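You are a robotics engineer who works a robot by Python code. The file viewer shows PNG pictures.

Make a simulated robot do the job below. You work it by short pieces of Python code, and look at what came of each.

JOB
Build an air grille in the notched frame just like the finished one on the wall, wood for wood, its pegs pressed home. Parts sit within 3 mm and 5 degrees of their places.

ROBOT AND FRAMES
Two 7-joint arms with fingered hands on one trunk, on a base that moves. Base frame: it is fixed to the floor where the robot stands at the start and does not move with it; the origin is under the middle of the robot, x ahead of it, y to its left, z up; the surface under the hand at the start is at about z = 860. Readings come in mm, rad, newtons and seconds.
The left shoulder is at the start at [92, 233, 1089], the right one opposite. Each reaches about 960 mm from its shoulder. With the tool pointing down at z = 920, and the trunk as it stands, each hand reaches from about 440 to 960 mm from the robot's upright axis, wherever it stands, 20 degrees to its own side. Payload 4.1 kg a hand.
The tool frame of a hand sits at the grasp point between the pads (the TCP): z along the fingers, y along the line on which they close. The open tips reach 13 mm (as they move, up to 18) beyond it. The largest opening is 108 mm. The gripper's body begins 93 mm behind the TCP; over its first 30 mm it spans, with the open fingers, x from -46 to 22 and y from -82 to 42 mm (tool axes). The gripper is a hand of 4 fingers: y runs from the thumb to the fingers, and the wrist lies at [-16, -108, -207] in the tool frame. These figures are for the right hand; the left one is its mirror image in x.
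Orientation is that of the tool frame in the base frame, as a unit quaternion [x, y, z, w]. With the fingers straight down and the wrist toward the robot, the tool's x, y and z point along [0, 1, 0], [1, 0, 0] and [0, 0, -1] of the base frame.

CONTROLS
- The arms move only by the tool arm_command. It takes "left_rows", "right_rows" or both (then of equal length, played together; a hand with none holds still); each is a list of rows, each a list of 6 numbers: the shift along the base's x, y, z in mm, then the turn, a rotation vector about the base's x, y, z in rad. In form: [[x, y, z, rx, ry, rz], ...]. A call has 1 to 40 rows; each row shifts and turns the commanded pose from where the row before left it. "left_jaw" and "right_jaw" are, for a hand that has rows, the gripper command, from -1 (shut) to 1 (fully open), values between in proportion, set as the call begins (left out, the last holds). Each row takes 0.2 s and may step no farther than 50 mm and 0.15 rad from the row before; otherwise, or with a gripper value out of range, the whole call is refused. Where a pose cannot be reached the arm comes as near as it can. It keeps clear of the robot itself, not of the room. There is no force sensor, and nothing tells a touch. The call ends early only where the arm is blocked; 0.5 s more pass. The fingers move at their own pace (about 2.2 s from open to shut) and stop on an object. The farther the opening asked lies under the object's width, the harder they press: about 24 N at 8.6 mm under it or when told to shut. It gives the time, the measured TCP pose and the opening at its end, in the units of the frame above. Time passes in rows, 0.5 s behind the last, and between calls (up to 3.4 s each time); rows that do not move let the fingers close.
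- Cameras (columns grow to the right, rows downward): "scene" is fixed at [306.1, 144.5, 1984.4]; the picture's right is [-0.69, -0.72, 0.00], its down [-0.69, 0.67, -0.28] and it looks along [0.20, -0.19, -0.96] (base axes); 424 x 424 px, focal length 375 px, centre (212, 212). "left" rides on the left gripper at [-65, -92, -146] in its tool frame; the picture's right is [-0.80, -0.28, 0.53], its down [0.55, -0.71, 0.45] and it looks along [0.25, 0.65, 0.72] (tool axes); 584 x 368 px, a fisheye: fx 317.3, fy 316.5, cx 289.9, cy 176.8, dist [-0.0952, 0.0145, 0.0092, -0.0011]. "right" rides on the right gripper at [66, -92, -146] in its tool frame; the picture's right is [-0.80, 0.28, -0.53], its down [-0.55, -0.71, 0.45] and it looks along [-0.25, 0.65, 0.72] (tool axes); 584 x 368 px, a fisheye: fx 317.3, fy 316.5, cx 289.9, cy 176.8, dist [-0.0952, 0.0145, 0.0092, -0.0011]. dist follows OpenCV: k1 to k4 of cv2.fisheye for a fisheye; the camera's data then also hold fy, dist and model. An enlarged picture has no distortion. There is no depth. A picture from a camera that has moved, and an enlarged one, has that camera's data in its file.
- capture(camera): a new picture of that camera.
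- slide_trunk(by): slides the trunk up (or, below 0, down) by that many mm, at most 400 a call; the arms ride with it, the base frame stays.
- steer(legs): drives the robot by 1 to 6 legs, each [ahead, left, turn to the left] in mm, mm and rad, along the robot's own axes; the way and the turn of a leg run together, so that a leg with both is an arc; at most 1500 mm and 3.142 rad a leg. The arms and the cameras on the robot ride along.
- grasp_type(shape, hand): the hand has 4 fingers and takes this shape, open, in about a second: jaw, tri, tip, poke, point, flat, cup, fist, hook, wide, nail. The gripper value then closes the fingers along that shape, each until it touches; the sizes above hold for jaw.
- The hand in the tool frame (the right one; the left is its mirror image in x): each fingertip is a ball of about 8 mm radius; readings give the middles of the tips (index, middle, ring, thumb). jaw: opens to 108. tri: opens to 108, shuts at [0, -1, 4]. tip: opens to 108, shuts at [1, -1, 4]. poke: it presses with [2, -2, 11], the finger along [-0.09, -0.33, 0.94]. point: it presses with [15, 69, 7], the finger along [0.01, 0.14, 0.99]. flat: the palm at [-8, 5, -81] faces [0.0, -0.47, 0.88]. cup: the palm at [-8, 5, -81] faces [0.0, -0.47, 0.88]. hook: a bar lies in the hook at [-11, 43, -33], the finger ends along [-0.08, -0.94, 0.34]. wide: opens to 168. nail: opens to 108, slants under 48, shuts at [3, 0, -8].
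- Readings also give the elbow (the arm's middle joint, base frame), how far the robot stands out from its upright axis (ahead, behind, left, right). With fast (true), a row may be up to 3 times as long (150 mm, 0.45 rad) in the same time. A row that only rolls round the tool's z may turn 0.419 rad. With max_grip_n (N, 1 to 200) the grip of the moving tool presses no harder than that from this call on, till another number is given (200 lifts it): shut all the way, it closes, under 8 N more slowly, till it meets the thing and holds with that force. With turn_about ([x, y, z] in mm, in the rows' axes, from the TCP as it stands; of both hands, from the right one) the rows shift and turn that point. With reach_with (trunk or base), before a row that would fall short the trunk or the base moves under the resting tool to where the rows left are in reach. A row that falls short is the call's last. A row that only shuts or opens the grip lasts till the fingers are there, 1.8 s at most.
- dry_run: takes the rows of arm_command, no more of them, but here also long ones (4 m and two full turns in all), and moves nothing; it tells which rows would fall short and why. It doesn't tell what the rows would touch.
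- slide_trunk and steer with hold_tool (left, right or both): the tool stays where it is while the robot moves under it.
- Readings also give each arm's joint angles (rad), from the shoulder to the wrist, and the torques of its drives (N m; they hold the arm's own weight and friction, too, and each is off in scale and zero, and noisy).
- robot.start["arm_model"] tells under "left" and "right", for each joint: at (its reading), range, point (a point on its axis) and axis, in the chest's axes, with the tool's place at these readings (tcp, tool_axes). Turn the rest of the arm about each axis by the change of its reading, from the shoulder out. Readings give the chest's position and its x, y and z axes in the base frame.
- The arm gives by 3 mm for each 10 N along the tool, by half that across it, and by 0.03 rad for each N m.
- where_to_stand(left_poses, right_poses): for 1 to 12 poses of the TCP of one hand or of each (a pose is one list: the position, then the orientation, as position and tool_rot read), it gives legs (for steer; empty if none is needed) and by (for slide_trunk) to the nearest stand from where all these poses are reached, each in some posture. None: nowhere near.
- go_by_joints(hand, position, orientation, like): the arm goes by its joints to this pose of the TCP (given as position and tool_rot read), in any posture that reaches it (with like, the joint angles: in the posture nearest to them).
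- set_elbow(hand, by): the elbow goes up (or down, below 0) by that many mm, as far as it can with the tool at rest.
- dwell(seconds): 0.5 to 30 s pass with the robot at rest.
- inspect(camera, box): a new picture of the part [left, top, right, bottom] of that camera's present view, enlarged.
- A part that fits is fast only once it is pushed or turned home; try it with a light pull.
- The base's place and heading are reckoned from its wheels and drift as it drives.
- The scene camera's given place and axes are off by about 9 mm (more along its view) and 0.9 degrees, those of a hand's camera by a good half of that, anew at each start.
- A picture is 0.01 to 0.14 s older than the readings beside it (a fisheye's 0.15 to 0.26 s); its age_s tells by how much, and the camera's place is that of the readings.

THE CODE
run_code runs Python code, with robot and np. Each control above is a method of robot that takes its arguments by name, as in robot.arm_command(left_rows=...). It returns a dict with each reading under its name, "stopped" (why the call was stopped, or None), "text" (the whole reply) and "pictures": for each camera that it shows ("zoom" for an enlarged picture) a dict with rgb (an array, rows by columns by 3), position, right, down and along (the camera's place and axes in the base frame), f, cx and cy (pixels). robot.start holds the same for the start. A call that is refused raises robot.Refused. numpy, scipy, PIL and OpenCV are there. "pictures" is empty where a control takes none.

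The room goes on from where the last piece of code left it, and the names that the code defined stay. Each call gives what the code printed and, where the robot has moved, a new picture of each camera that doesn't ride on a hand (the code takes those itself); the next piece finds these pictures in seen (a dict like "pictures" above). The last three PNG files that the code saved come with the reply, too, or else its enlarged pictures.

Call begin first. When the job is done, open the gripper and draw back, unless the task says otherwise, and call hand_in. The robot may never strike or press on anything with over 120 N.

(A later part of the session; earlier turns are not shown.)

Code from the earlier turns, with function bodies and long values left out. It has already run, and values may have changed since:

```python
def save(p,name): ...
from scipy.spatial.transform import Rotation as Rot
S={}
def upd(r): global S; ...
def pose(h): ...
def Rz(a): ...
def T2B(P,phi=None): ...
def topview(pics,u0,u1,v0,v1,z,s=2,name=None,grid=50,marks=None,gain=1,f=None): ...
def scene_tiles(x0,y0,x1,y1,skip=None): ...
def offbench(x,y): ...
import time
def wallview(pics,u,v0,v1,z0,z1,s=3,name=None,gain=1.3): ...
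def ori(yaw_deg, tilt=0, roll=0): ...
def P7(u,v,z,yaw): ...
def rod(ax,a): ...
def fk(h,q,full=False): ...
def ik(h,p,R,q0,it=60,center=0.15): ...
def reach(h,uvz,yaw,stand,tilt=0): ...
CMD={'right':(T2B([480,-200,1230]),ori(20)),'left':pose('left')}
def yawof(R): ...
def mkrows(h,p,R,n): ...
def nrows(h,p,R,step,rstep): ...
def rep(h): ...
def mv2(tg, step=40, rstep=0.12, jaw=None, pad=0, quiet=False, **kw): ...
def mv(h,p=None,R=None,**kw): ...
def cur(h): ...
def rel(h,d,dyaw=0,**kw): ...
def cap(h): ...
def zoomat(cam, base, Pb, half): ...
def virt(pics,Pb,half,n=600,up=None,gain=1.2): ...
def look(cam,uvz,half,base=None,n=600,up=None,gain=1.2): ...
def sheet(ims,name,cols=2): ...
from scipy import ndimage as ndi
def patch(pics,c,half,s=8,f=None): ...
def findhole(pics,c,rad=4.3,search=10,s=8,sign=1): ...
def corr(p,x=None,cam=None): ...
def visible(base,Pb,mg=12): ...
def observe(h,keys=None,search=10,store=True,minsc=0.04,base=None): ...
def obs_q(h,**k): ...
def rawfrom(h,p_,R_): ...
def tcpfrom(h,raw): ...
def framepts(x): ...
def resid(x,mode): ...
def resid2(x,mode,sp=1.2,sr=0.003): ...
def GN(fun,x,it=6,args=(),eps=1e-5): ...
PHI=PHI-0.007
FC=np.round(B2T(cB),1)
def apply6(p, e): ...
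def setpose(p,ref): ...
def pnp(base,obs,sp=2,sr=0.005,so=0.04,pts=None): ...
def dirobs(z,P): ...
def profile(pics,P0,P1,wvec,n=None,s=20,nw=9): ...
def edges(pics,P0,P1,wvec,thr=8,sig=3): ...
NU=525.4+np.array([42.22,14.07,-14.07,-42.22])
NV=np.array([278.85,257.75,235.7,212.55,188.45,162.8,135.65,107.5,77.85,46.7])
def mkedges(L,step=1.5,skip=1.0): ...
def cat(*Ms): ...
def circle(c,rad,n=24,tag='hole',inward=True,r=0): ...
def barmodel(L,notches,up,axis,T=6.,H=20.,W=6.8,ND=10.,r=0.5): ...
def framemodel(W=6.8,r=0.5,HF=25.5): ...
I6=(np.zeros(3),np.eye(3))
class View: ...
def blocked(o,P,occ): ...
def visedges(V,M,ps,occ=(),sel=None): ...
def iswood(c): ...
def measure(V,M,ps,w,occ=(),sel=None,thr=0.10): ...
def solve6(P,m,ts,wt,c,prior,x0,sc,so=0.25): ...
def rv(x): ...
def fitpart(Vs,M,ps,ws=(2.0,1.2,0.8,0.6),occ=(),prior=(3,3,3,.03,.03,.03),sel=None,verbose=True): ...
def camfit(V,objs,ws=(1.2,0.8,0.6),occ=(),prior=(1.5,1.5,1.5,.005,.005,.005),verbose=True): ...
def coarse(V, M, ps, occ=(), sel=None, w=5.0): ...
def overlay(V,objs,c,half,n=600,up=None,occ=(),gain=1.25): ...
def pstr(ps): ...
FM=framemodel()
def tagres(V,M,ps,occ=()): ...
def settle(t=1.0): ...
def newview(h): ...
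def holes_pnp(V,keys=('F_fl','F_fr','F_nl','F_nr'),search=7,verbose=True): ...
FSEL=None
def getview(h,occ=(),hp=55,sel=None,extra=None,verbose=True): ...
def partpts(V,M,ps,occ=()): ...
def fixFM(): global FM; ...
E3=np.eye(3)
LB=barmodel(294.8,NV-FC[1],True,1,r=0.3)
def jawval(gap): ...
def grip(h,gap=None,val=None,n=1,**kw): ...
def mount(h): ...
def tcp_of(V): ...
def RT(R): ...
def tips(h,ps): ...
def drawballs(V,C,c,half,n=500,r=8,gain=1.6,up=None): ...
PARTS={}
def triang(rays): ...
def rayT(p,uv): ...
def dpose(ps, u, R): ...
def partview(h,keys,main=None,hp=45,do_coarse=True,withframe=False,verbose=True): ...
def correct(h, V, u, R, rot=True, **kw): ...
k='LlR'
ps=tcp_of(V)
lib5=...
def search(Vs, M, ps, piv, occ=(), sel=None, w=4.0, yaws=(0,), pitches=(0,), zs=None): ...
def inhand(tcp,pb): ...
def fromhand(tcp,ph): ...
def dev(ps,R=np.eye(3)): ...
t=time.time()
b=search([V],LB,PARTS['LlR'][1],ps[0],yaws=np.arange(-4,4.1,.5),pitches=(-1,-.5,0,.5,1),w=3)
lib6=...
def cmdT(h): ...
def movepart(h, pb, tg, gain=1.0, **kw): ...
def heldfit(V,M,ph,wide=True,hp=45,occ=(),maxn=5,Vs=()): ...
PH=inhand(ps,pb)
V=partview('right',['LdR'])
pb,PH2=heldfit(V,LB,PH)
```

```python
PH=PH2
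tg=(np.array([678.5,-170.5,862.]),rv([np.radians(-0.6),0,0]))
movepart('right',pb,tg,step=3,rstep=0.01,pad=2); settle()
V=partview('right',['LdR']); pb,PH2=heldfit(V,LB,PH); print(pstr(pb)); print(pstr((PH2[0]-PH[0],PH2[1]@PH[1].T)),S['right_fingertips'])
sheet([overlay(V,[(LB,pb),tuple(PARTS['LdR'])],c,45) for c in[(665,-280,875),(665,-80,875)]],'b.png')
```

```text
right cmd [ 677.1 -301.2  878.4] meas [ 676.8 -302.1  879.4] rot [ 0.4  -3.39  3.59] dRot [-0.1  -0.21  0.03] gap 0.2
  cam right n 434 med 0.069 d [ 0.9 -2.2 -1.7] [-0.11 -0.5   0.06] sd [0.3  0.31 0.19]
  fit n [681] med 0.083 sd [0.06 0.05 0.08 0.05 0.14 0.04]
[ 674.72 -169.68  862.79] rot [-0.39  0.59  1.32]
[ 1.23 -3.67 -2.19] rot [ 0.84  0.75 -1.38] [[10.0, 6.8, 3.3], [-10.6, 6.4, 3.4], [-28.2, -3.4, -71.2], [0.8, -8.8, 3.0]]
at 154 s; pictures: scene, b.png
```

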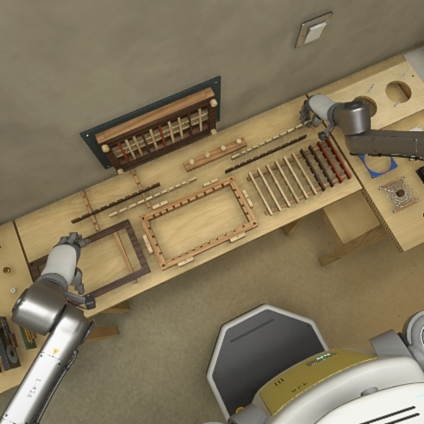

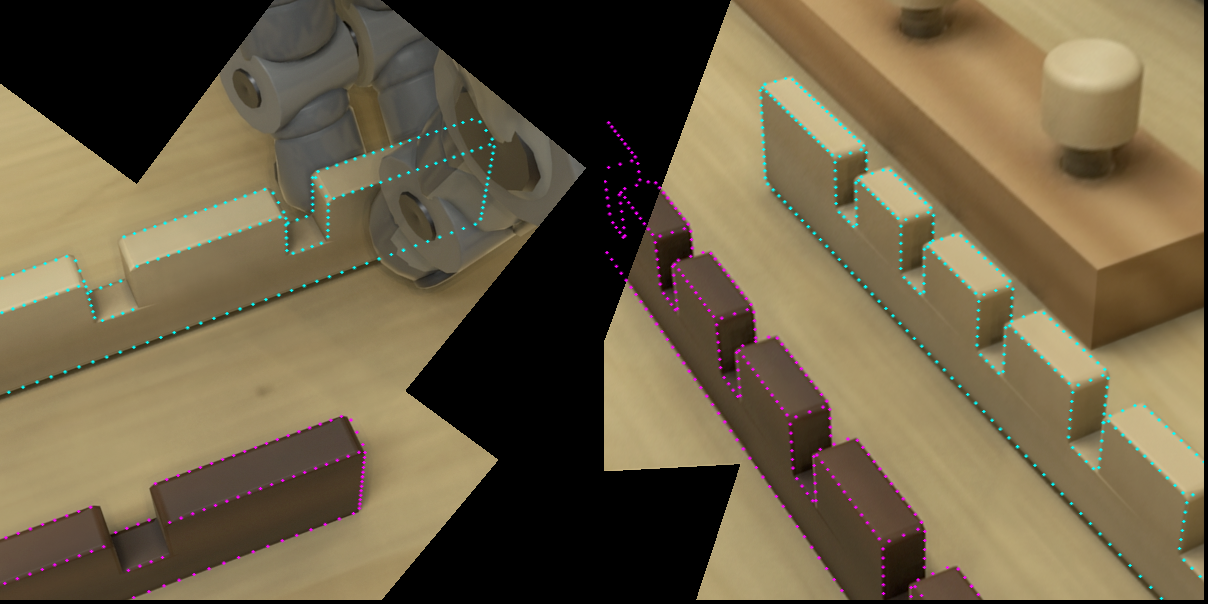

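```python
PH=PH2
def watch(h,M,n=4,dt=1.0):
    global PH
    for i in range(n):
        settle(dt); V=newview(h); 
        import io,contextlib
        with contextlib.redirect_stdout(io.StringIO()): pb,PH2=heldfit(V,M,PH,maxn=3)
        print(S['clock'],pstr((PH2[0]-PH[0],PH2[1]@PH[1].T)),S[h+'_finger_gap'],[S[h+'_fingertips'][j] for j in(0,1,3)]); PH=PH2
watch('right',LB,4)
```

```text
154.5 [-1.06  4.57  1.44] rot [ 0.6  -0.52  2.1 ] 1.8 [[10.0, 6.8, 3.3], [-13.5, 6.9, 4.3], [1.2, -9.6, 3.2]]
155.5 [-0.24  1.55  0.09] rot [ 0.14 -0.02  0.69] 1.8 [[10.0, 6.8, 3.3], [-12.5, 5.6, 3.6], [1.2, -9.6, 3.2]]
156.5 [-0.27  2.29  0.39] rot [-0.8  -0.07  0.89] 0.6 [[8.2, 7.4, 4.5], [-12.5, 5.6, 3.6], [1.2, -9.6, 3.2]]
157.5 [ 0.47 -2.66 -0.33] rot [-0.14 -0.02 -1.05] 0.6 [[8.6, 6.9, 3.7], [-10.9, 6.1, 3.6], [1.2, -9.6, 3.2]]
at 158 s; pictures: scene, 446_zoom.png, 447_zoom.png, 448_zoom.png
```

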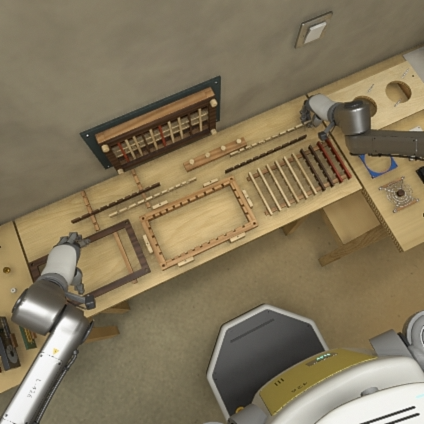

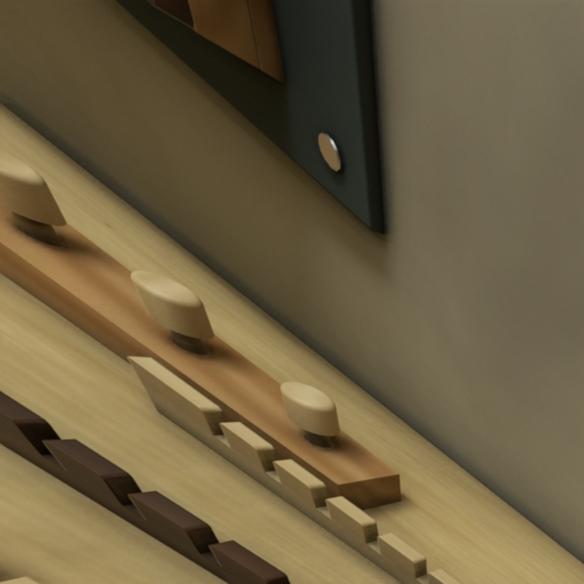

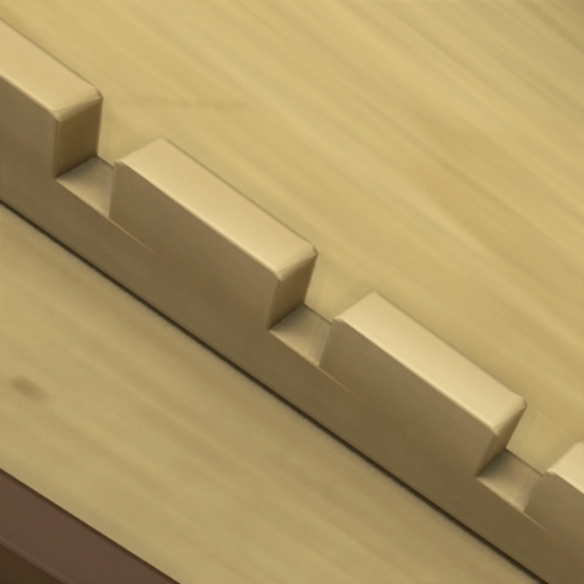

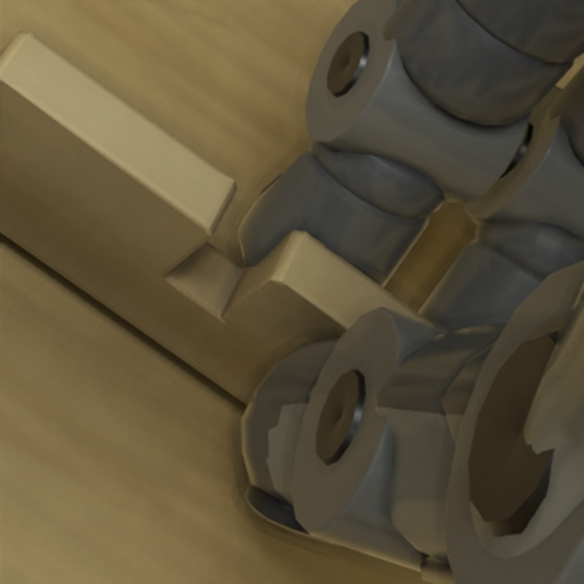

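```python
grip('right',val=-1,n=3,max_grip_n=9)
watch('right',LB,5,0.7)
V=partview('right',['LdR']); pb,PH2=heldfit(V,LB,PH); print(pstr(pb))
sheet([overlay(V,[(LB,pb),tuple(PARTS['LdR'])],c,45,n=400) for c in[(665,-280,875),(665,-80,875)]],'b.png')
```

```text
right gap 1.7 [[7.1, 7.4, 4.4], [-9.4, 6.3, 3.6], [-28.2, -3.4, -71.2], [0.5, -10.2, 3.0]]
159.3 [ 0.13 -4.03 -0.04] rot [ 0.68  0.25 -1.59] 0.8 [[7.1, 7.4, 4.4], [-9.4, 6.3, 3.6], [0.5, -10.2, 3.0]]
160.0 [-0.11  0.21  0.16] rot [-1.29  0.03 -0.08] 1.1 [[7.1, 7.4, 4.4], [-9.4, 6.3, 3.6], [0.5, -10.2, 3.0]]
160.7 [-0.01 -0.04 -0.  ] rot [ 0.21 -0.02  0.03] 0.2 [[7.1, 7.4, 4.4], [-9.4, 6.3, 3.6], [0.5, -10.2, 3.0]]
161.4 [-0.01 -0.04 -0.01] rot [0.3  0.   0.03] 0.3 [[7.1, 7.4, 4.4], [-9.4, 6.3, 3.6], [1.0, -10.3, 3.9]]
162.1 [ 0.03 -0.03 -0.02] rot [ 0.09 -0.04  0.03] 0.6 [[7.1, 7.4, 4.4], [-9.4, 6.3, 3.6], [0.9, -11.4, 3.4]]
  cam right n 434 med 0.067 d [ 0.7 -2.2 -1.7] [-0.13 -0.51  0.05] sd [0.3  0.31 0.19]
  fit n [682] med 0.088 sd [0.05 0.04 0.07 0.05 0.13 0.03]
[ 676.6  -170.67  861.49] rot [-0.59  0.47  0.24]
at 162 s; pictures: scene, b.png
```

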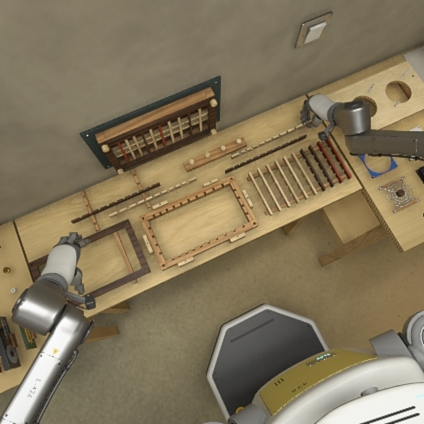

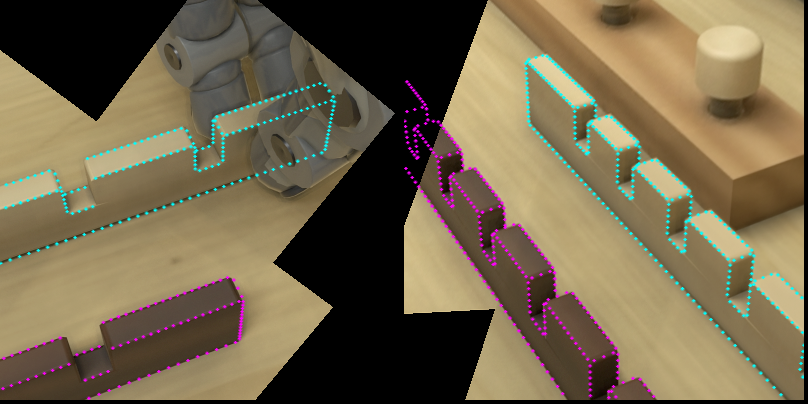

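```python
rel('right',(0.5,0,-3.3),step=1.5,pad=1); settle(0.6)
grip('right',16,n=3); settle(0.5)
rel('right',(0,0,30),step=8)
mv('right',(660,-200,915),0,step=25); settle()
V=partview('right',['LdR'])
pb0=(np.array([677,-170.7,860]),E3); V.cover(partpts(V,LB,pb0),hp=45,maxn=4)
b=search([V],LB,pb0,pb0[0],yaws=np.arange(-2,2.1,.5),w=3); pb=fitpart([V],LB,b[1]); print(pstr(pb)); PARTS['LlR'][1]=pb
sheet([overlay(V,[(LB,pb),tuple(PARTS['LdR'])],c,45,n=400) for c in[(665,-180,875),(665,-60,875)]],'b.png')
```

```text
right cmd [ 677.6 -301.2  875.1] meas [ 677.2 -301.4  877. ] rot [ 0.4  -3.39  3.59] dRot [-0.1  -0.21  0.03] gap 0.6
right gap 15.6 [[7.9, 16.0, 3.8], [-8.8, 16.4, 4.0], [-26.9, -7.9, -60.3], [-0.3, -17.6, 3.1]]
right cmd [ 677.6 -301.2  905.1] meas [ 675.4 -301.2  907.4] rot [ 0.5  -3.04  3.43] dRot [-0.    0.14 -0.13] gap 15.6
right cmd [ 660. -200.  915.] meas [ 659.5 -200.5  916.2] rot [ 0.16  0.03 -0.  ] dRot [ 0.16  0.03 -0.  ] gap 15.6
  cam right n 727 med 0.053 d [ 0.4 -0.3 -2. ] [-0.17 -0.39 -0.12] sd [0.28 0.21 0.12]
  fit n [568] med 0.049 sd [0.05 0.03 0.08 0.05 0.11 0.03]
[ 677.31 -171.34  859.98] rot [ 0.01 -0.11  0.26]
at 170 s; pictures: scene, b.png
```

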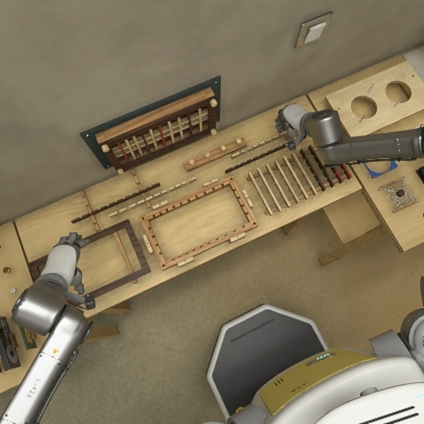

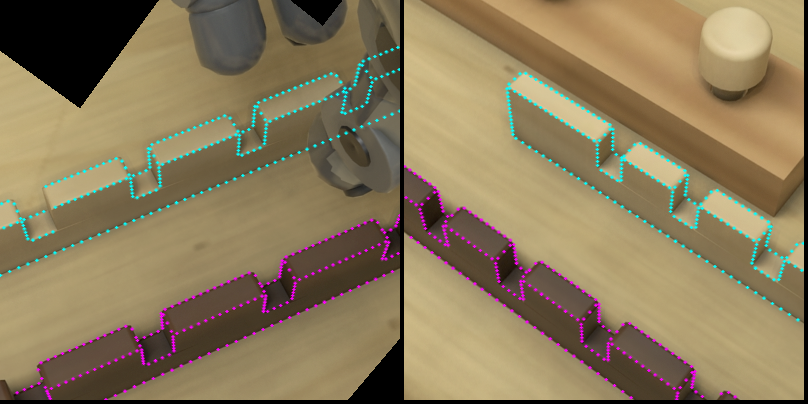

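```python
import io,contextlib
def quiet(f,*a,**k):
    with contextlib.redirect_stdout(io.StringIO()): return f(*a,**k)
def servo(h,u,R,keys,tol=0.6,n=3,tolz=1.0,**kw):
    for i in range(n+1):
        settle(0.7); V=quiet(partview,h,keys,**kw); d,w=dpose(tcp_of(V),u,R)
        print('  servo err',np.round(d,2),np.round(np.degrees(w),2),'n',V.n,'med %.2f'%V.med)
        if V.med>0.16 or V.n<60 or np.abs(d).max()>8: raise RuntimeError('poor fit')
        if (np.abs(d[:2]).max()<tol and abs(d[2])<tolz) or i==n: return V
        quiet(correct,h,V,u,R,step=5,pad=1)
TOOTH=(NV[5]+NV[6])/2-FC[1]; print(TOOTH)
RG=ori(0,-3.5)
grip('right',14,n=2)
pb=PARTS['LdR'][1]; g=pb[0]+pb[1]@np.array([0,TOOTH,0])+[0,0.5,0]
mv('right',[g[0],g[1],897],RG,step=20)
V=servo('right',[g[0],g[1],897],RG,['LdR','LlR'],tol=1.0,n=1)
quiet(correct,'right',V,[g[0],g[1],879],RG,step=6,pad=1)
V=servo('right',[g[0],g[1],879],RG,['LdR','LlR'],n=2)
ps=tcp_of(V); Cc=tips('right',ps)[[0,1,3]]; print(Cc)
sheet([drawballs(V,Cc,Cc.mean(0),35)],'a.png',1)
```

```text
-12.974999999999966
right gap 13.9 [[8.7, 15.5, 3.8], [-8.6, 15.0, 4.0], [-26.9, -7.9, -60.3], [-0.9, -16.3, 3.1]]
right cmd [ 639.2 -142.9  897. ] meas [ 640.3 -142.5  898.8] rot [ 0.01 -3.53 -0.1 ] dRot [ 0.01 -0.03 -0.1 ] gap 13.8
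  servo err [ 3.4  -0.86  0.71] [-0.11 -0.4  -0.18] n 1056 med 0.07
  servo err [-0.13  0.52  1.07] [0.08 0.14 0.33] n 1023 med 0.08
  servo err [-0.01 -1.48 -0.75] [-0.16 -0.2  -0.14] n 1038 med 0.08
  servo err [-0.92 -0.02 -0.54] [ 0.01  0.32 -0.14] n 1009 med 0.09
  servo err [ 0.86  0.3  -0.56] [ 0.22 -0.3   0.36] n 1016 med 0.09
[[ 655.686 -133.741  875.708]
 [ 655.309 -151.043  875.41 ]
 [ 623.97  -143.534  874.263]]
at 179 s; pictures: scene, a.png
```

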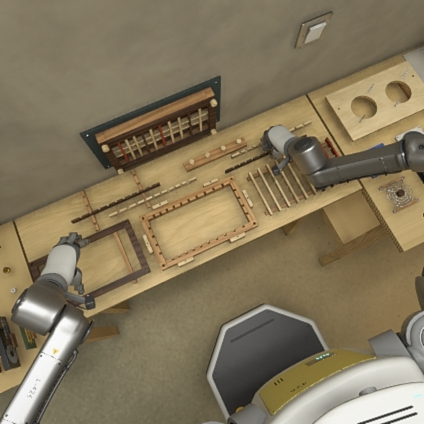

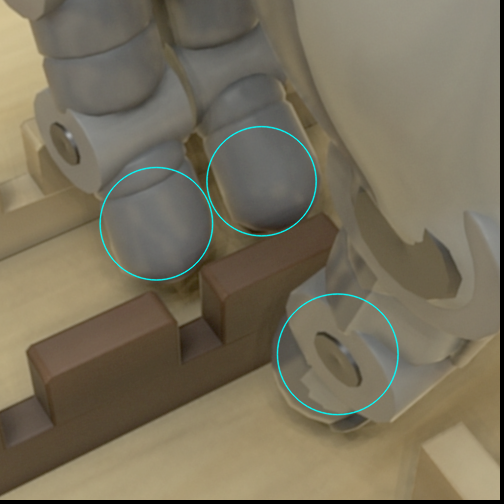

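```python
grip('right',val=-1,n=3,max_grip_n=7); settle(0.6)
V=quiet(partview,'right',['LlR'],withframe=True); ps=tcp_of(V); PH=inhand(ps,PARTS['LdR'][1]); pb,PH=heldfit(V,LB,PH); print(pstr(pb),dev(ps,RT(RG)))
rel('right',(0,0,8),step=4,pad=1)
watch('right',LB,5,0.7)
V=quiet(partview,'right',['LlR'],withframe=True); pb,PH=heldfit(V,LB,PH); print(pstr(pb))
sheet([overlay(V,[(LB,pb)],c,45,n=400) for c in[(640,-130,880),(640,-20,880)]],'b.png')
```

```text
right gap 2.4 [[10.0, 8.0, 4.2], [-7.8, 7.9, 4.3], [-26.7, -6.9, -67.9], [1.2, -10.5, 2.5]]
  fit n [603] med 0.125 sd [0.05 0.03 0.07 0.04 0.14 0.03]
[ 638.56 -130.17  860.82] rot [ 0.27 -0.2   0.38] [ 639.91 -142.52  878.63] rot [ 0.24 -0.2   0.38]
right cmd [ 636.8 -141.   886.5] meas [ 637.  -142.6  886.6] rot [ 0.26 -3.57  0.41] dRot [ 0.07 -0.22  0.29] gap 2.4
182.8 [ 0.13  0.16 -0.5 ] rot [-1.41  0.66 -0.25] 2.4 [[10.0, 8.0, 4.2], [-7.8, 7.9, 4.3], [1.2, -10.5, 2.5]]
183.5 [-0.07  0.13  0.22] rot [ 0.06 -0.06  0.03] 2.4 [[10.0, 8.0, 4.2], [-7.8, 7.9, 4.3], [1.2, -10.5, 2.5]]
184.2 [ 0.   -0.01 -0.02] rot [-0.02  0.02 -0.01] 2.4 [[10.0, 8.0, 4.2], [-7.8, 7.9, 4.3], [1.2, -10.5, 2.5]]
184.9 [0.01 0.02 0.04] rot [ 0.01 -0.02  0.01] 2.4 [[10.0, 8.0, 4.2], [-7.8, 7.9, 4.3], [1.2, -10.5, 2.5]]
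185.6 [-0.   -0.01 -0.02] rot [-0.    0.01 -0.  ] 2.4 [[10.0, 8.0, 4.2], [-7.8, 7.9, 4.3], [1.2, -10.5, 2.5]]
  fit n [597] med 0.091 sd [0.05 0.03 0.06 0.04 0.12 0.02]
[ 637.67 -129.84  869.01] rot [ 0.78 -1.52  0.59]
at 186 s; pictures: scene, b.png
```

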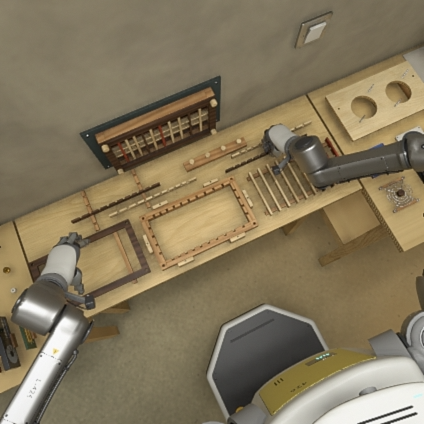

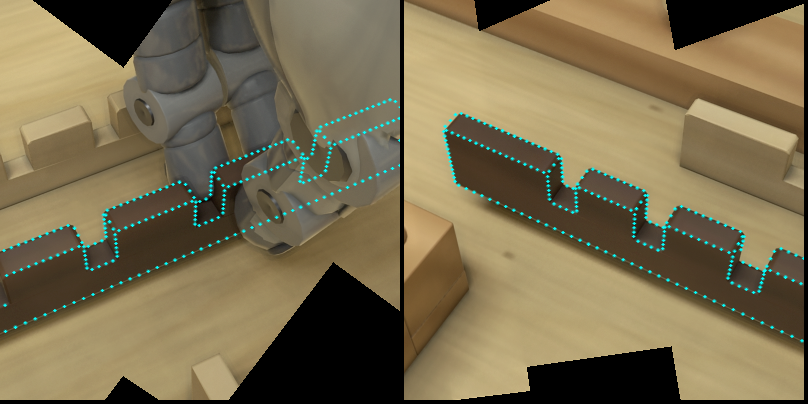

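```python
lib7=r'''
PLACED=[]
def occs(): return [(FM,I6)]+[tuple(PARTS[k]) for k in PLACED]
def heldview(h,M,wide=False,scene=False,others=(),verbose=False,hp=45):
    # camera against the frame, held part against the camera
    global PH
    V=newview(h); quiet(holes_pnp,V); pb=fromhand(tcp_of(V),PH); oc=[tuple(PARTS[k]) for k in PLACED]
    V.cover(partpts(V,M,pb),hp=hp,maxn=5)
    V.cover(visedges(V,FM,I6,oc+[(M,pb)])[1],hp=60,maxn=5)
    sel=FSEL
    if len(V.obs)<2: V.o=V.o-coarse(V,FM,I6,oc+[(M,pb)],sel,w=3)
    for ws in((1.5,1.0),(0.7,0.6)):
        pb=fromhand(tcp_of(V),PH); camfit(V,[(FM,I6,sel)],ws=ws,occ=oc+[(M,pb)],verbose=False)
    tcp=tcp_of(V); pb=fromhand(tcp,PH)
    if wide: pb=search([V],M,pb,tcp[0],occ=occs(),yaws=np.arange(-2,2.1,.5),pitches=(-2,-1,0,1,2),w=3)[1]
    pb=fitpart([V],M,pb,ws=(1.5,1,.7,.6),occ=occs(),verbose=verbose); PH2=inhand(tcp,pb)
    V.slip=(PH2[0]-PH[0],PH2[1]@PH[1].T); PH=PH2; V.pb=pb
    if verbose: print('  cam',list(V.obs),V.n,'%.3f'%V.med,np.round(np.sqrt(np.diag(V.cov))[:3],2),'slip',pstr(V.slip))
    return V,pb
def ends(M,pb,tg):
    L,T,H,ax=M['dims']; e=np.eye(3)[ax]*L/2
    a=pb[0]+pb[1]@e-(tg[0]+tg[1]@e); b=pb[0]-pb[1]@e-(tg[0]-tg[1]@e); w=np.degrees(Rot.from_matrix(pb[1]@tg[1].T).as_rotvec())
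    return '+end %s  -end %s  lean %.1f'%(np.round(a,2),np.round(b,2),w[ax])
def sceneview(M,pb,hp=35):
    V=newview('scene'); V.cover(partpts(V,M,pb),hp=hp,maxn=4); return V
'''
open('lib7.py','w').write(lib7); exec(lib7)
movepart('right',pb,(pb[0]+[0,0,55],pb[1]),step=15); pb=(pb[0]+[0,0,55],pb[1])
TG=(np.array([NU[0],FC[1],886.]),E3)
tg=(TG[0]+[0,0,35],E3); movepart('right',pb,tg,step=25); rel('right',(0,0,-28),step=10,pad=1); settle()
V,pb=heldview('right',LB,wide=True,verbose=True); print(ends(LB,pb,TG))
Vs=sceneview(LB,pb); pb2=fitpart([V,Vs],LB,pb,ws=(1,.7,.6),occ=occs()); print(ends(LB,pb2,TG))
sheet([overlay(V,[(LB,pb),(FM,I6)],TG[0]+[0,135,10],35,n=450)]+[overlay(Vs,[(LB,pb),(FM,I6)],TG[0]+[0,s*135,10],35,n=450,up=T2B([1,0,0])) for s in(1,-1)],'a.png',3); save(V.base,'b.png')
```

```text
right cmd [ 636.8 -141.   941.5] meas [ 638.  -140.6  942.7] rot [ 0.33 -3.48  0.41] dRot [ 0.13 -0.13  0.29] gap 2.4
right cmd [567.1 151.3 938.7] meas [568.6 152.6 938.8] rot [-0.48 -2.05 -0.32] dRot [ 0.13 -0.21  0.12] gap 3.0
right cmd [567.1 151.3 910.7] meas [567.1 151.7 911.1] rot [-0.48 -2.05 -0.32] dRot [ 0.13 -0.21  0.12] gap 3.0
  fit n [606] med 0.104 sd [0.05 0.03 0.07 0.04 0.12 0.03]
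  cam ['F_fl', 'F_fr'] 647 0.081 [0.14 0.09 0.08] slip [-0.76  0.14  0.18] rot [ 0.41 -2.33  0.67]
+end [1.87 1.77 1.88]  -end [-2.32  2.02 13.42]  lean 0.5
  fit n [601, 431] med 0.087 sd [0.03 0.03 0.05 0.03 0.1  0.02]
+end [2.23 1.85 1.35]  -end [-2.36  2.13 13.44]  lean 0.6
at 192 s; pictures: scene, a.png, b.png
```

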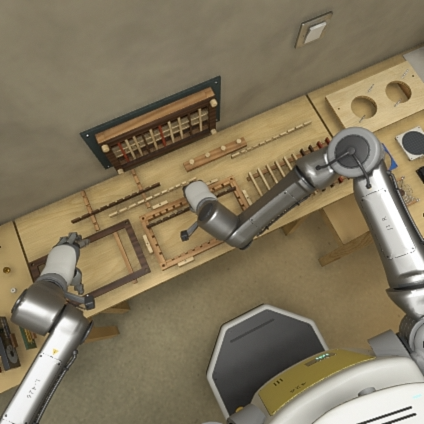

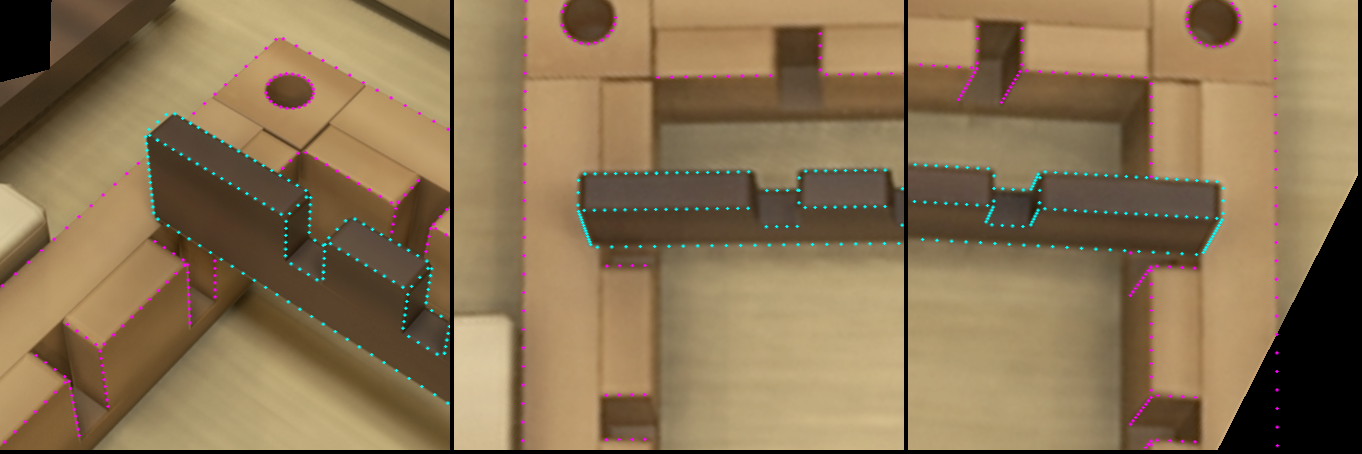

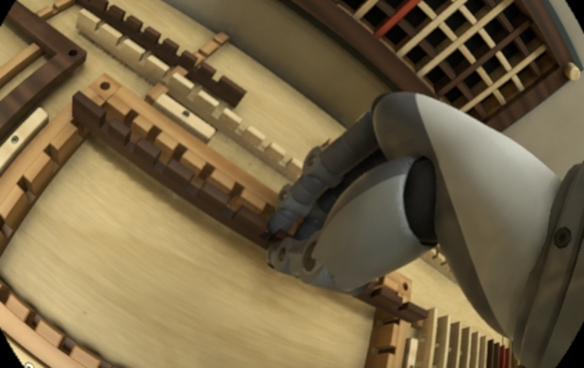

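```python
def meas(h,M,TG,wide=False,scene=True,t=0.8,label=''):
    global PH
    if t: settle(t)
    V,pb=heldview(h,M,wide=wide); Vs=None
    if scene:
        Vs=sceneview(M,pb); camfit(Vs,[(FM,I6,FSEL)],ws=(.7,.6),occ=[(M,pb)]+[tuple(PARTS[k]) for k in PLACED],prior=(.3,.3,.1,.0005,.0005,.0005),verbose=False)
        pb=fitpart([V,Vs],M,pb,ws=(1,.7,.6),occ=occs(),verbose=False)
    print(label,ends(M,pb,TG),'| slip',np.round(V.slip[0],1),np.round(np.degrees(Rot.from_matrix(V.slip[1]).as_rotvec()),1),'cam %d %.2f'%(V.n,V.med))
    global LV; LV=(V,Vs)
    return pb
def up(TG,dz,d=(0,0)): return (TG[0]+[d[0],d[1],dz],TG[1])
pb=pb2
for i in range(5):
    quiet(movepart,'right',pb,up(TG,4),step=2,rstep=0.01,pad=1); pb=meas('right',LB,TG)
```

```text
+end [-1.18 -0.3   6.09]  -end [ 1.5  -0.23  0.45]  lean 1.0 | slip [ 0.4 -0.3 -0.1] [ 0.9  1.4 -0.9] cam 661 0.08
 +end [-1.07  0.98  6.52]  -end [-1.02  1.01  1.96]  lean 0.6 | slip [ 0.2 -0.1 -0.1] [0.3 0.8 0.1] cam 642 0.08
 +end [ 0.26 -1.35  5.12]  -end [ 0.37 -1.35  3.26]  lean -0.2 | slip [0.  0.  0.1] [ 0.1 -0.  -0. ] cam 601 0.07
 +end [-0.95  0.02  4.09]  -end [-0.59  0.02  4.52]  lean 0.0 | slip [-0.  -0.  -0.1] [-0.1  0.  -0. ] cam 636 0.08
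 +end [ 3.13 -0.38  0.08]  -end [-2.52 -0.23  7.78]  lean -0.8 | slip [-0.5  0.3  0.1] [-0.9 -1.4  1. ] cam 639 0.08
at 200 s; pictures: scene, 716_zoom.png, 718_zoom.png, 719_zoom.png
```

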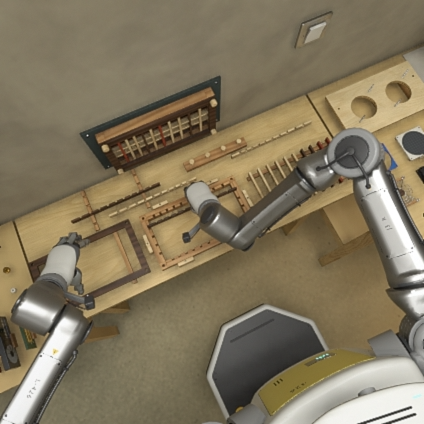

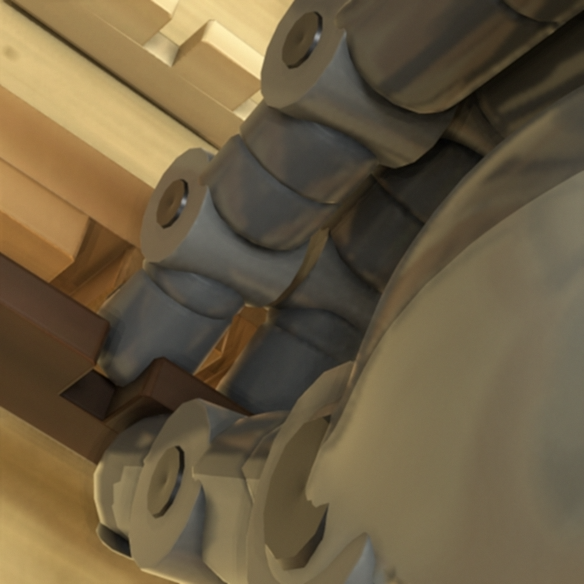

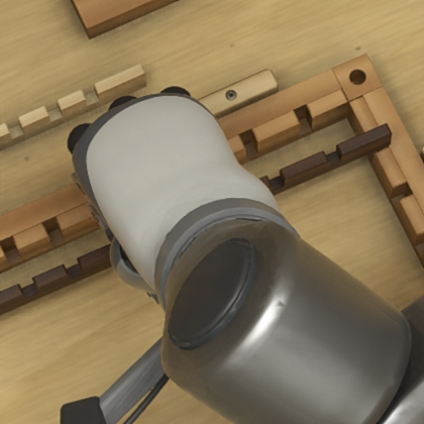

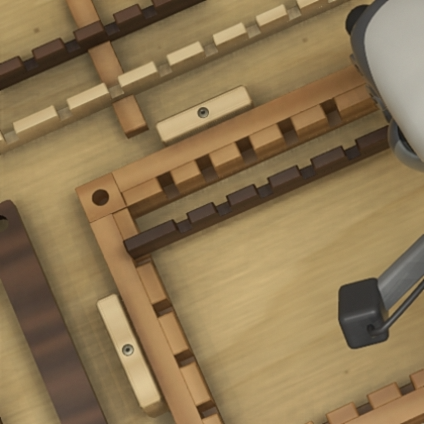

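```python
rel('right',(0,0,6),step=3,pad=1)
watch('right',LB,12,1.0)
sheet([overlay(V,[],TG[0],35,n=100)],'a.png',1)
```

```text
right cmd [568.  149.9 913.2] meas [568.2 150.6 914.5] rot [-0.54 -3.7  -0.26] dRot [-0.01  0.22 -0.12] gap 3.1
202.4 [-0.05 -0.07  0.19] rot [-0.01 -0.33 -0.72] 3.1 [[9.2, 8.0, 4.1], [-8.9, 8.3, 4.3], [1.2, -10.5, 2.5]]
203.4 [ 0.72 -0.32 -0.24] rot [ 1.37  2.22 -0.55] 2.6 [[9.2, 8.0, 4.1], [-9.2, 8.3, 5.6], [1.2, -10.5, 2.5]]
204.4 [-0.39  0.36  0.08] rot [-0.24 -1.52  0.94] 2.6 [[10.1, 7.7, 3.9], [-8.9, 7.5, 4.3], [1.2, -10.5, 2.5]]
205.4 [-0.02 -0.37  0.11] rot [-0.37 -0.19 -0.93] 2.7 [[10.1, 7.7, 3.9], [-8.9, 7.5, 4.3], [1.2, -10.5, 2.5]]
206.4 [-0.05 -0.19 -0.2 ] rot [ 0.22  0.09 -0.12] 2.5 [[10.1, 7.7, 3.9], [-8.9, 7.5, 4.3], [1.2, -10.5, 2.5]]
207.4 [ 0.02 -0.05 -0.13] rot [ 0.55 -0.    0.03] 2.9 [[10.1, 7.7, 3.9], [-8.9, 7.5, 4.3], [1.2, -10.5, 2.5]]
208.4 [-0.04 -0.    0.1 ] rot [-0.55 -0.04 -0.07] 2.8 [[10.1, 7.7, 3.9], [-8.9, 7.5, 4.3], [1.2, -10.5, 2.5]]
209.4 [-0.02 -0.12 -0.07] rot [ 0.73 -0.03  0.01] 2.7 [[10.1, 7.7, 3.9], [-8.9, 7.5, 4.3], [1.2, -10.5, 2.5]]
210.4 [0.   0.3  0.23] rot [-1.17 -0.08 -0.04] 2.1 [[10.1, 7.7, 3.9], [-8.9, 7.5, 4.3], [1.2, -10.5, 2.5]]
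211.4 [ 0.01 -0.04 -0.11] rot [0.47 0.02 0.  ] 2.2 [[10.1, 7.7, 3.9], [-8.9, 7.5, 4.3], [1.2, -10.5, 2.5]]
212.4 [-0.19  0.56  0.65] rot [-0.89 -0.78  0.7 ] 0.2 [[9.2, 8.2, 4.9], [-9.4, 8.0, 6.2], [1.2, -10.5, 2.5]]
213.4 [ 0.23 -0.39 -0.07] rot [2.09 1.03 0.09] 1.9 [[9.2, 8.2, 4.9], [-9.2, 8.0, 3.5], [1.2, -10.5, 2.5]]
at 213 s; pictures: scene, a.png
```

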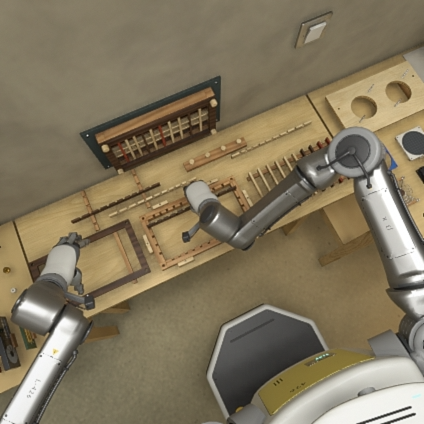

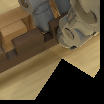

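```python
lib8=r'''
def from_ends(M,TG,dp,dm,lean=0):
    L,T,H,ax=M['dims']; e=TG[1]@np.eye(3)[ax]; dp=np.array(dp,float); dm=np.array(dm,float)
    d=e*L+dp-dm; d/=np.linalg.norm(d); return TG[0]+(dp+dm)/2, rv(np.cross(e,d))@rv(e*np.radians(lean))@TG[1]
def endv(M,pb,tg):
    L,T,H,ax=M['dims']; e=np.eye(3)[ax]*L/2
    return pb[0]+pb[1]@e-(tg[0]+tg[1]@e), pb[0]-pb[1]@e-(tg[0]-tg[1]@e)
def path(h,poses,step=3,rstep=0.02,pad=1,**kw):
    # poses: commanded TCP poses in bench axes, played in one call
    rows=[]; keep=CMD[h]
    for p,R in poses:
        pB=T2B(p); RB=Rot.from_matrix(Rz(PHI)@R); rows+=mkrows(h,pB,RB,nrows(h,pB,RB,step,rstep)); CMD[h]=(pB,RB)
    rows+=[[0.]*6]*pad
    for i in range(0,len(rows),40):
        r=upd(robot.arm_command(**{h+'_rows':rows[i:i+40]},**kw))
        if r['stopped']: print('STOPPED',r['stopped']); CMD[h]=pose(h); raise RuntimeError('stopped')
def cmdfor(h,pb,tg):
    dR=tg[1]@pb[1].T; p,R=cmdT(h); return tg[0]+dR@(p-pb[0]),dR@R
def partpath(h,pb,tgs,**kw): path(h,[cmdfor(h,pb,t) for t in tgs],**kw)
def show(M,pb,TG,name='a.png',half=25,n=400):
    L,T,H,ax=M['dims']; e=np.eye(3)[ax]*(L/2-10); V,Vs=LV; oc=[tuple(PARTS[k]) for k in PLACED]; ims=[]
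    for W in(V,Vs):
        if W is None: continue
        for s in(1,-1): ims.append(overlay(W,[(M,pb)],TG[0]+s*e+[0,0,3],half,n,up=T2B([1,0,0]) if W.cam=='scene' else None,occ=occs()))
    sheet([i for i in ims if (i.sum(2)>0).mean()>0.2],name,4)
'''
open('lib8.py','w').write(lib8); exec(lib8)
pb=meas('right',LB,TG,wide=True)
partpath('right',pb,[from_ends(LB,TG,(0,-2.5,3),(0,-2.5,11))]); pb=meas('right',LB,TG)
partpath('right',pb,[from_ends(LB,TG,(du,-2.5,z),(0,-2.5,z+8)) for du,z in[(0,2),(0,0),(1.2,-1),(-1.2,-2),(0,-3)]]); pb=meas('right',LB,TG)
show(LB,pb,TG)
```

```text
+end [0.62 0.28 6.  ]  -end [ 0.11  0.35 12.39]  lean 0.7 | slip [-0.1  0.   0.1] [-0.9 -0.  -0.3] cam 600 0.08
 +end [-1.3  -3.25  2.97]  -end [-0.94 -3.13 11.52]  lean 0.9 | slip [ 0.  -0.5 -0.3] [ 1.  -0.  -0.2] cam 627 0.07
 +end [ 0.43 -2.18 -1.38]  -end [ 0.39 -2.12  4.87]  lean 0.1 | slip [ 0.1 -0.2 -0.4] [0.8 0.4 0.1] cam 641 0.08
at 219 s; pictures: scene, a.png
```

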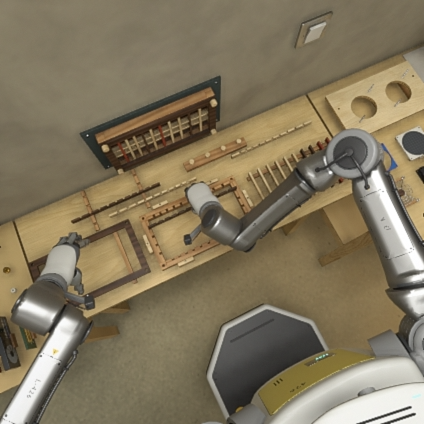

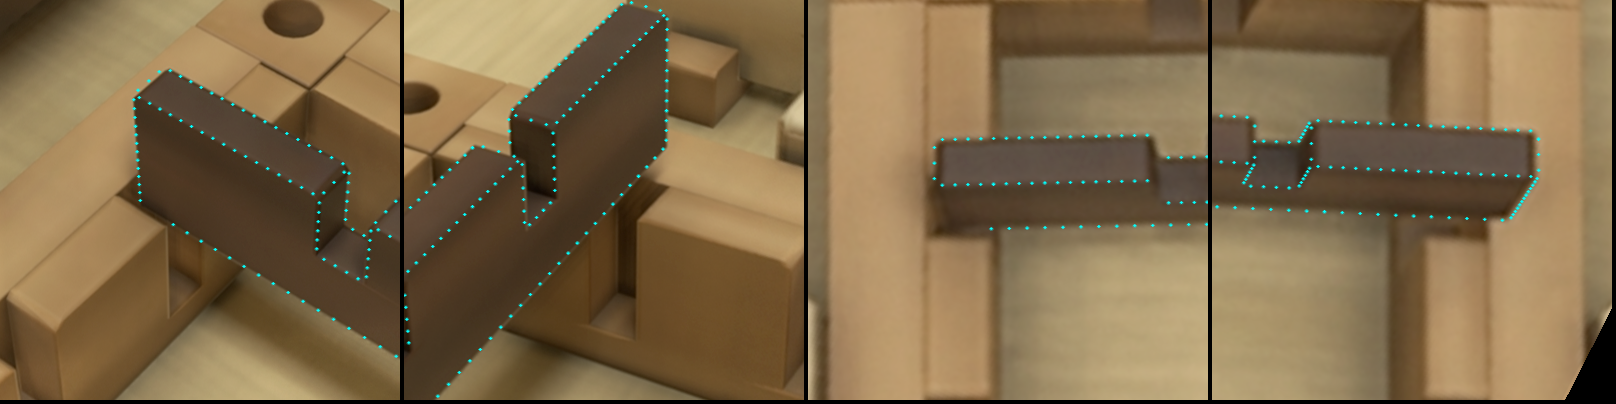

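```python
partpath('right',pb,[from_ends(LB,TG,(0,-2,-5),(0,-2,4)),from_ends(LB,TG,(0,0.6,-5),(0,0.6,3))]); pb=meas('right',LB,TG)
a,b=endv(LB,pb,TG)
if a[2]<-2.5:
    partpath('right',pb,[from_ends(LB,TG,(0,0.5,-5),(du,0.5,z)) for du,z in[(0,1),(0,0),(1.2,-1),(-1.2,-2.5),(0,-4)]]); pb=meas('right',LB,TG)
show(LB,pb,TG)
```

```text
+end [ 0.59  0.26 -4.97]  -end [0.16 0.34 1.9 ]  lean 0.1 | slip [-0.  -0.1 -0.1] [-0.2 -0.1  0. ] cam 654 0.08
 +end [ 0.65  0.5  -5.97]  -end [ 0.61  0.5  -3.83]  lean -0.5 | slip [ 0.  -0.1  0.3] [-0.5  0.2 -0.1] cam 673 0.08
at 223 s; pictures: scene, a.png
```

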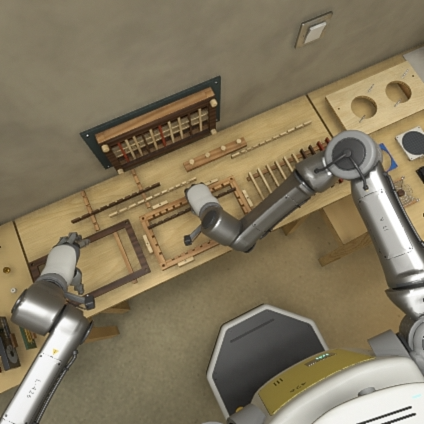

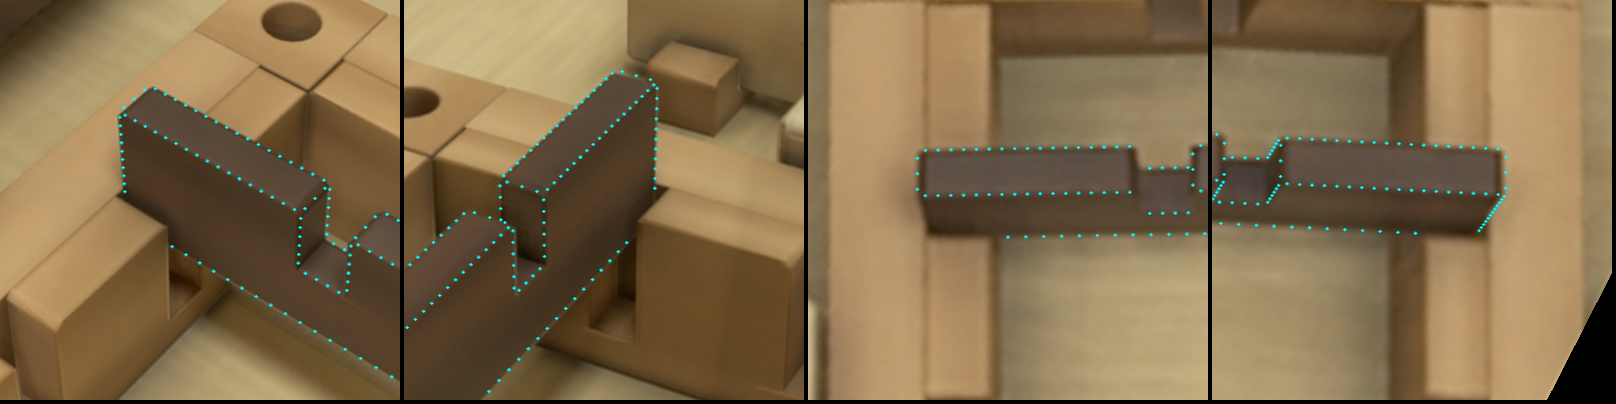

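```python
partpath('right',pb,[from_ends(LB,TG,(0,0,-12),(0,0,-12))]); pb=meas('right',LB,TG)
partpath('right',pb,[from_ends(LB,TG,(0,0,-18.5),(0,0,-18.5))]); pb=meas('right',LB,TG)
a,b=endv(LB,pb,TG)
if max(a[2],b[2])<-15:
    grip('right',10,n=3); rel('right',(0,0,25),step=6); settle()
    V=getview('right',occ=[(LB,up(TG,-20))],extra=partpts(newview('right'),LB,up(TG,-20)))
    Vs=sceneview(LB,up(TG,-20)); LV=(V,Vs)
    pb=fitpart([V,Vs],LB,up(TG,-19.5),occ=occs()); print(ends(LB,pb,TG))
show(LB,pb,TG)
```

```text
+end [  0.     0.33 -14.43]  -end [ -0.19   0.36 -10.36]  lean -1.0 | slip [0.  0.4 0.3] [-0.9 -0.9 -0.1] cam 682 0.08
 +end [  0.91  -0.01 -18.46]  -end [ -0.38  -0.01 -18.41]  lean 1.0 | slip [ 0.1 -0.3 -0.3] [1.2 0.4 0.2] cam 663 0.08
right gap 9.3 [[9.3, 10.5, 3.5], [-9.4, 11.4, 3.3], [-26.8, -4.4, -71.5], [0.4, -12.9, 3.8]]
right cmd [567.4 149.3 910.5] meas [567.  151.1 911.6] rot [ 1.33 -4.05  0.06] dRot [0.03 0.14 0.11] gap 11.4
  holes ['F_fl', 'F_fr']
  cam right n 713 med 0.083 d [-0.1  0.9 -0.7] [-0.02  0.13 -0.06] sd [0.13 0.09 0.08]
  fit n [581, 392] med 0.094 sd [0.04 0.03 0.07 0.04 0.1  0.02]
+end [  0.31  -0.52 -19.84]  -end [ -0.29  -0.52 -19.85]  lean 0.8
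at 231 s; pictures: scene, a.png
```

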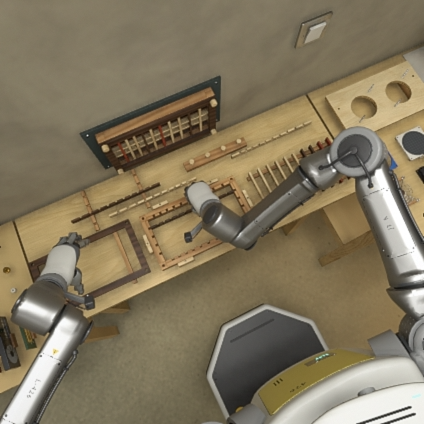

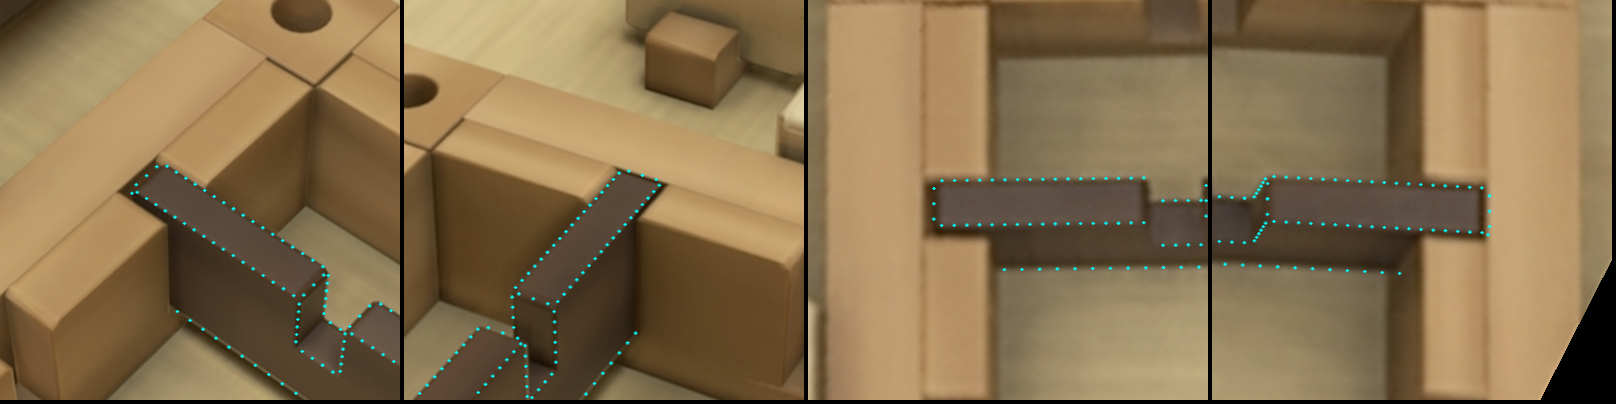

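```python
PARTS['LdR'][1]=pb; PLACED.append('LdR')
lib9=r'''
def pick(h,key,g,R,keys,gap=14,force=7,hover=18,depth=5.0,lift=10,ref=None,withframe=False):
    global PH
    M,pb=PARTS[key]; top=g[2]; zg=top-depth+4.0
    grip(h,gap,n=2)
    quiet(mv,h,[g[0],g[1],zg+hover],R,step=15)
    V=servo(h,[g[0],g[1],zg+hover],R,keys,tol=1.2,n=1,tolz=2,withframe=withframe)
    quiet(correct,h,V,[g[0],g[1],zg],R,step=6,pad=1)
    V=servo(h,[g[0],g[1],zg],R,keys,tol=0.9,n=3,withframe=withframe)
    PH=inhand(tcp_of(V),pb); tcp=tcp_of(V); off=cur(h)-tcp[0]
    grip(h,val=-1,n=3,max_grip_n=force); settle(0.5)
    quiet(rel,h,(0,0,lift),step=4,pad=1); settle(0.6)
    V=newview(h); pb,PH2=heldfit(V,M,PH); print('  in hand',np.round(PH2[0],1),'change',pstr((PH2[0]-PH[0],PH2[1]@PH[1].T)),'gap',S[h+'_finger_gap']); PH=PH2
    global LV; LV=(V,None)
    return pb
def longgrasp(key,h='right'):
    pb=PARTS[key][1]; return pb[0]+pb[1]@np.array([0,TOOTH,20.])+[0,0.5 if h=='right' else -0.5,0]
'''
open('lib9.py','w').write(lib9); exec(lib9)
g=longgrasp('LlR'); print(g)
mv('right',[cur('right')[0],cur('right')[1],940],RG,step=15); mv('right',[g[0]-10,g[1],935],RG,step=35)
pb=pick('right','LlR',g,RG,['LlR'])
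print(pstr(pb))
sheet([overlay(LV[0],[(LB,pb)],pb[0]+d,45,n=400) for d in[(0,0,10),(0,110,10)]],'b.png')
```

```text
[ 677.325 -183.82   879.972]
right cmd [567.4 149.3 940. ] meas [567.1 149.4 943.2] rot [ 0.24 -3.41 -0.16] dRot [ 0.24  0.09 -0.16] gap 11.5
right cmd [ 667.3 -183.8  935. ] meas [ 666.6 -184.3  936.8] rot [ 0.17 -3.51 -0.1 ] dRot [ 0.17 -0.01 -0.09] gap 11.5
right gap 11.8 [[9.3, 15.8, 4.2], [-10.0, 14.8, 4.9], [-26.8, -7.7, -60.5], [-0.3, -16.2, 3.7]]
  servo err [ 3.4  -1.86  1.59] [ 0.17 -0.17 -0.11] n 601 med 0.07
  servo err [ 0.46 -0.43 -0.4 ] [-0.31  0.01 -0.11] n 609 med 0.06
  servo err [-0.03 -0.45  0.7 ] [ 0.14 -0.21 -0.08] n 566 med 0.07
right gap 1.3 [[9.5, 8.8, 4.3], [-9.6, 8.2, 4.5], [-27.1, -6.3, -67.7], [0.7, -9.4, 2.8]]
  fit n [621] med 0.084 sd [0.04 0.03 0.06 0.04 0.11 0.02]
  in hand [12.7 -0.6 19.4] change [-0.19  0.71 -0.27] rot [-0.73 -0.03  3.42] gap 1.1
[ 675.22 -169.5   870.28] rot [ 0.25 -0.46 -3.19]
at 244 s; pictures: scene, b.png
```

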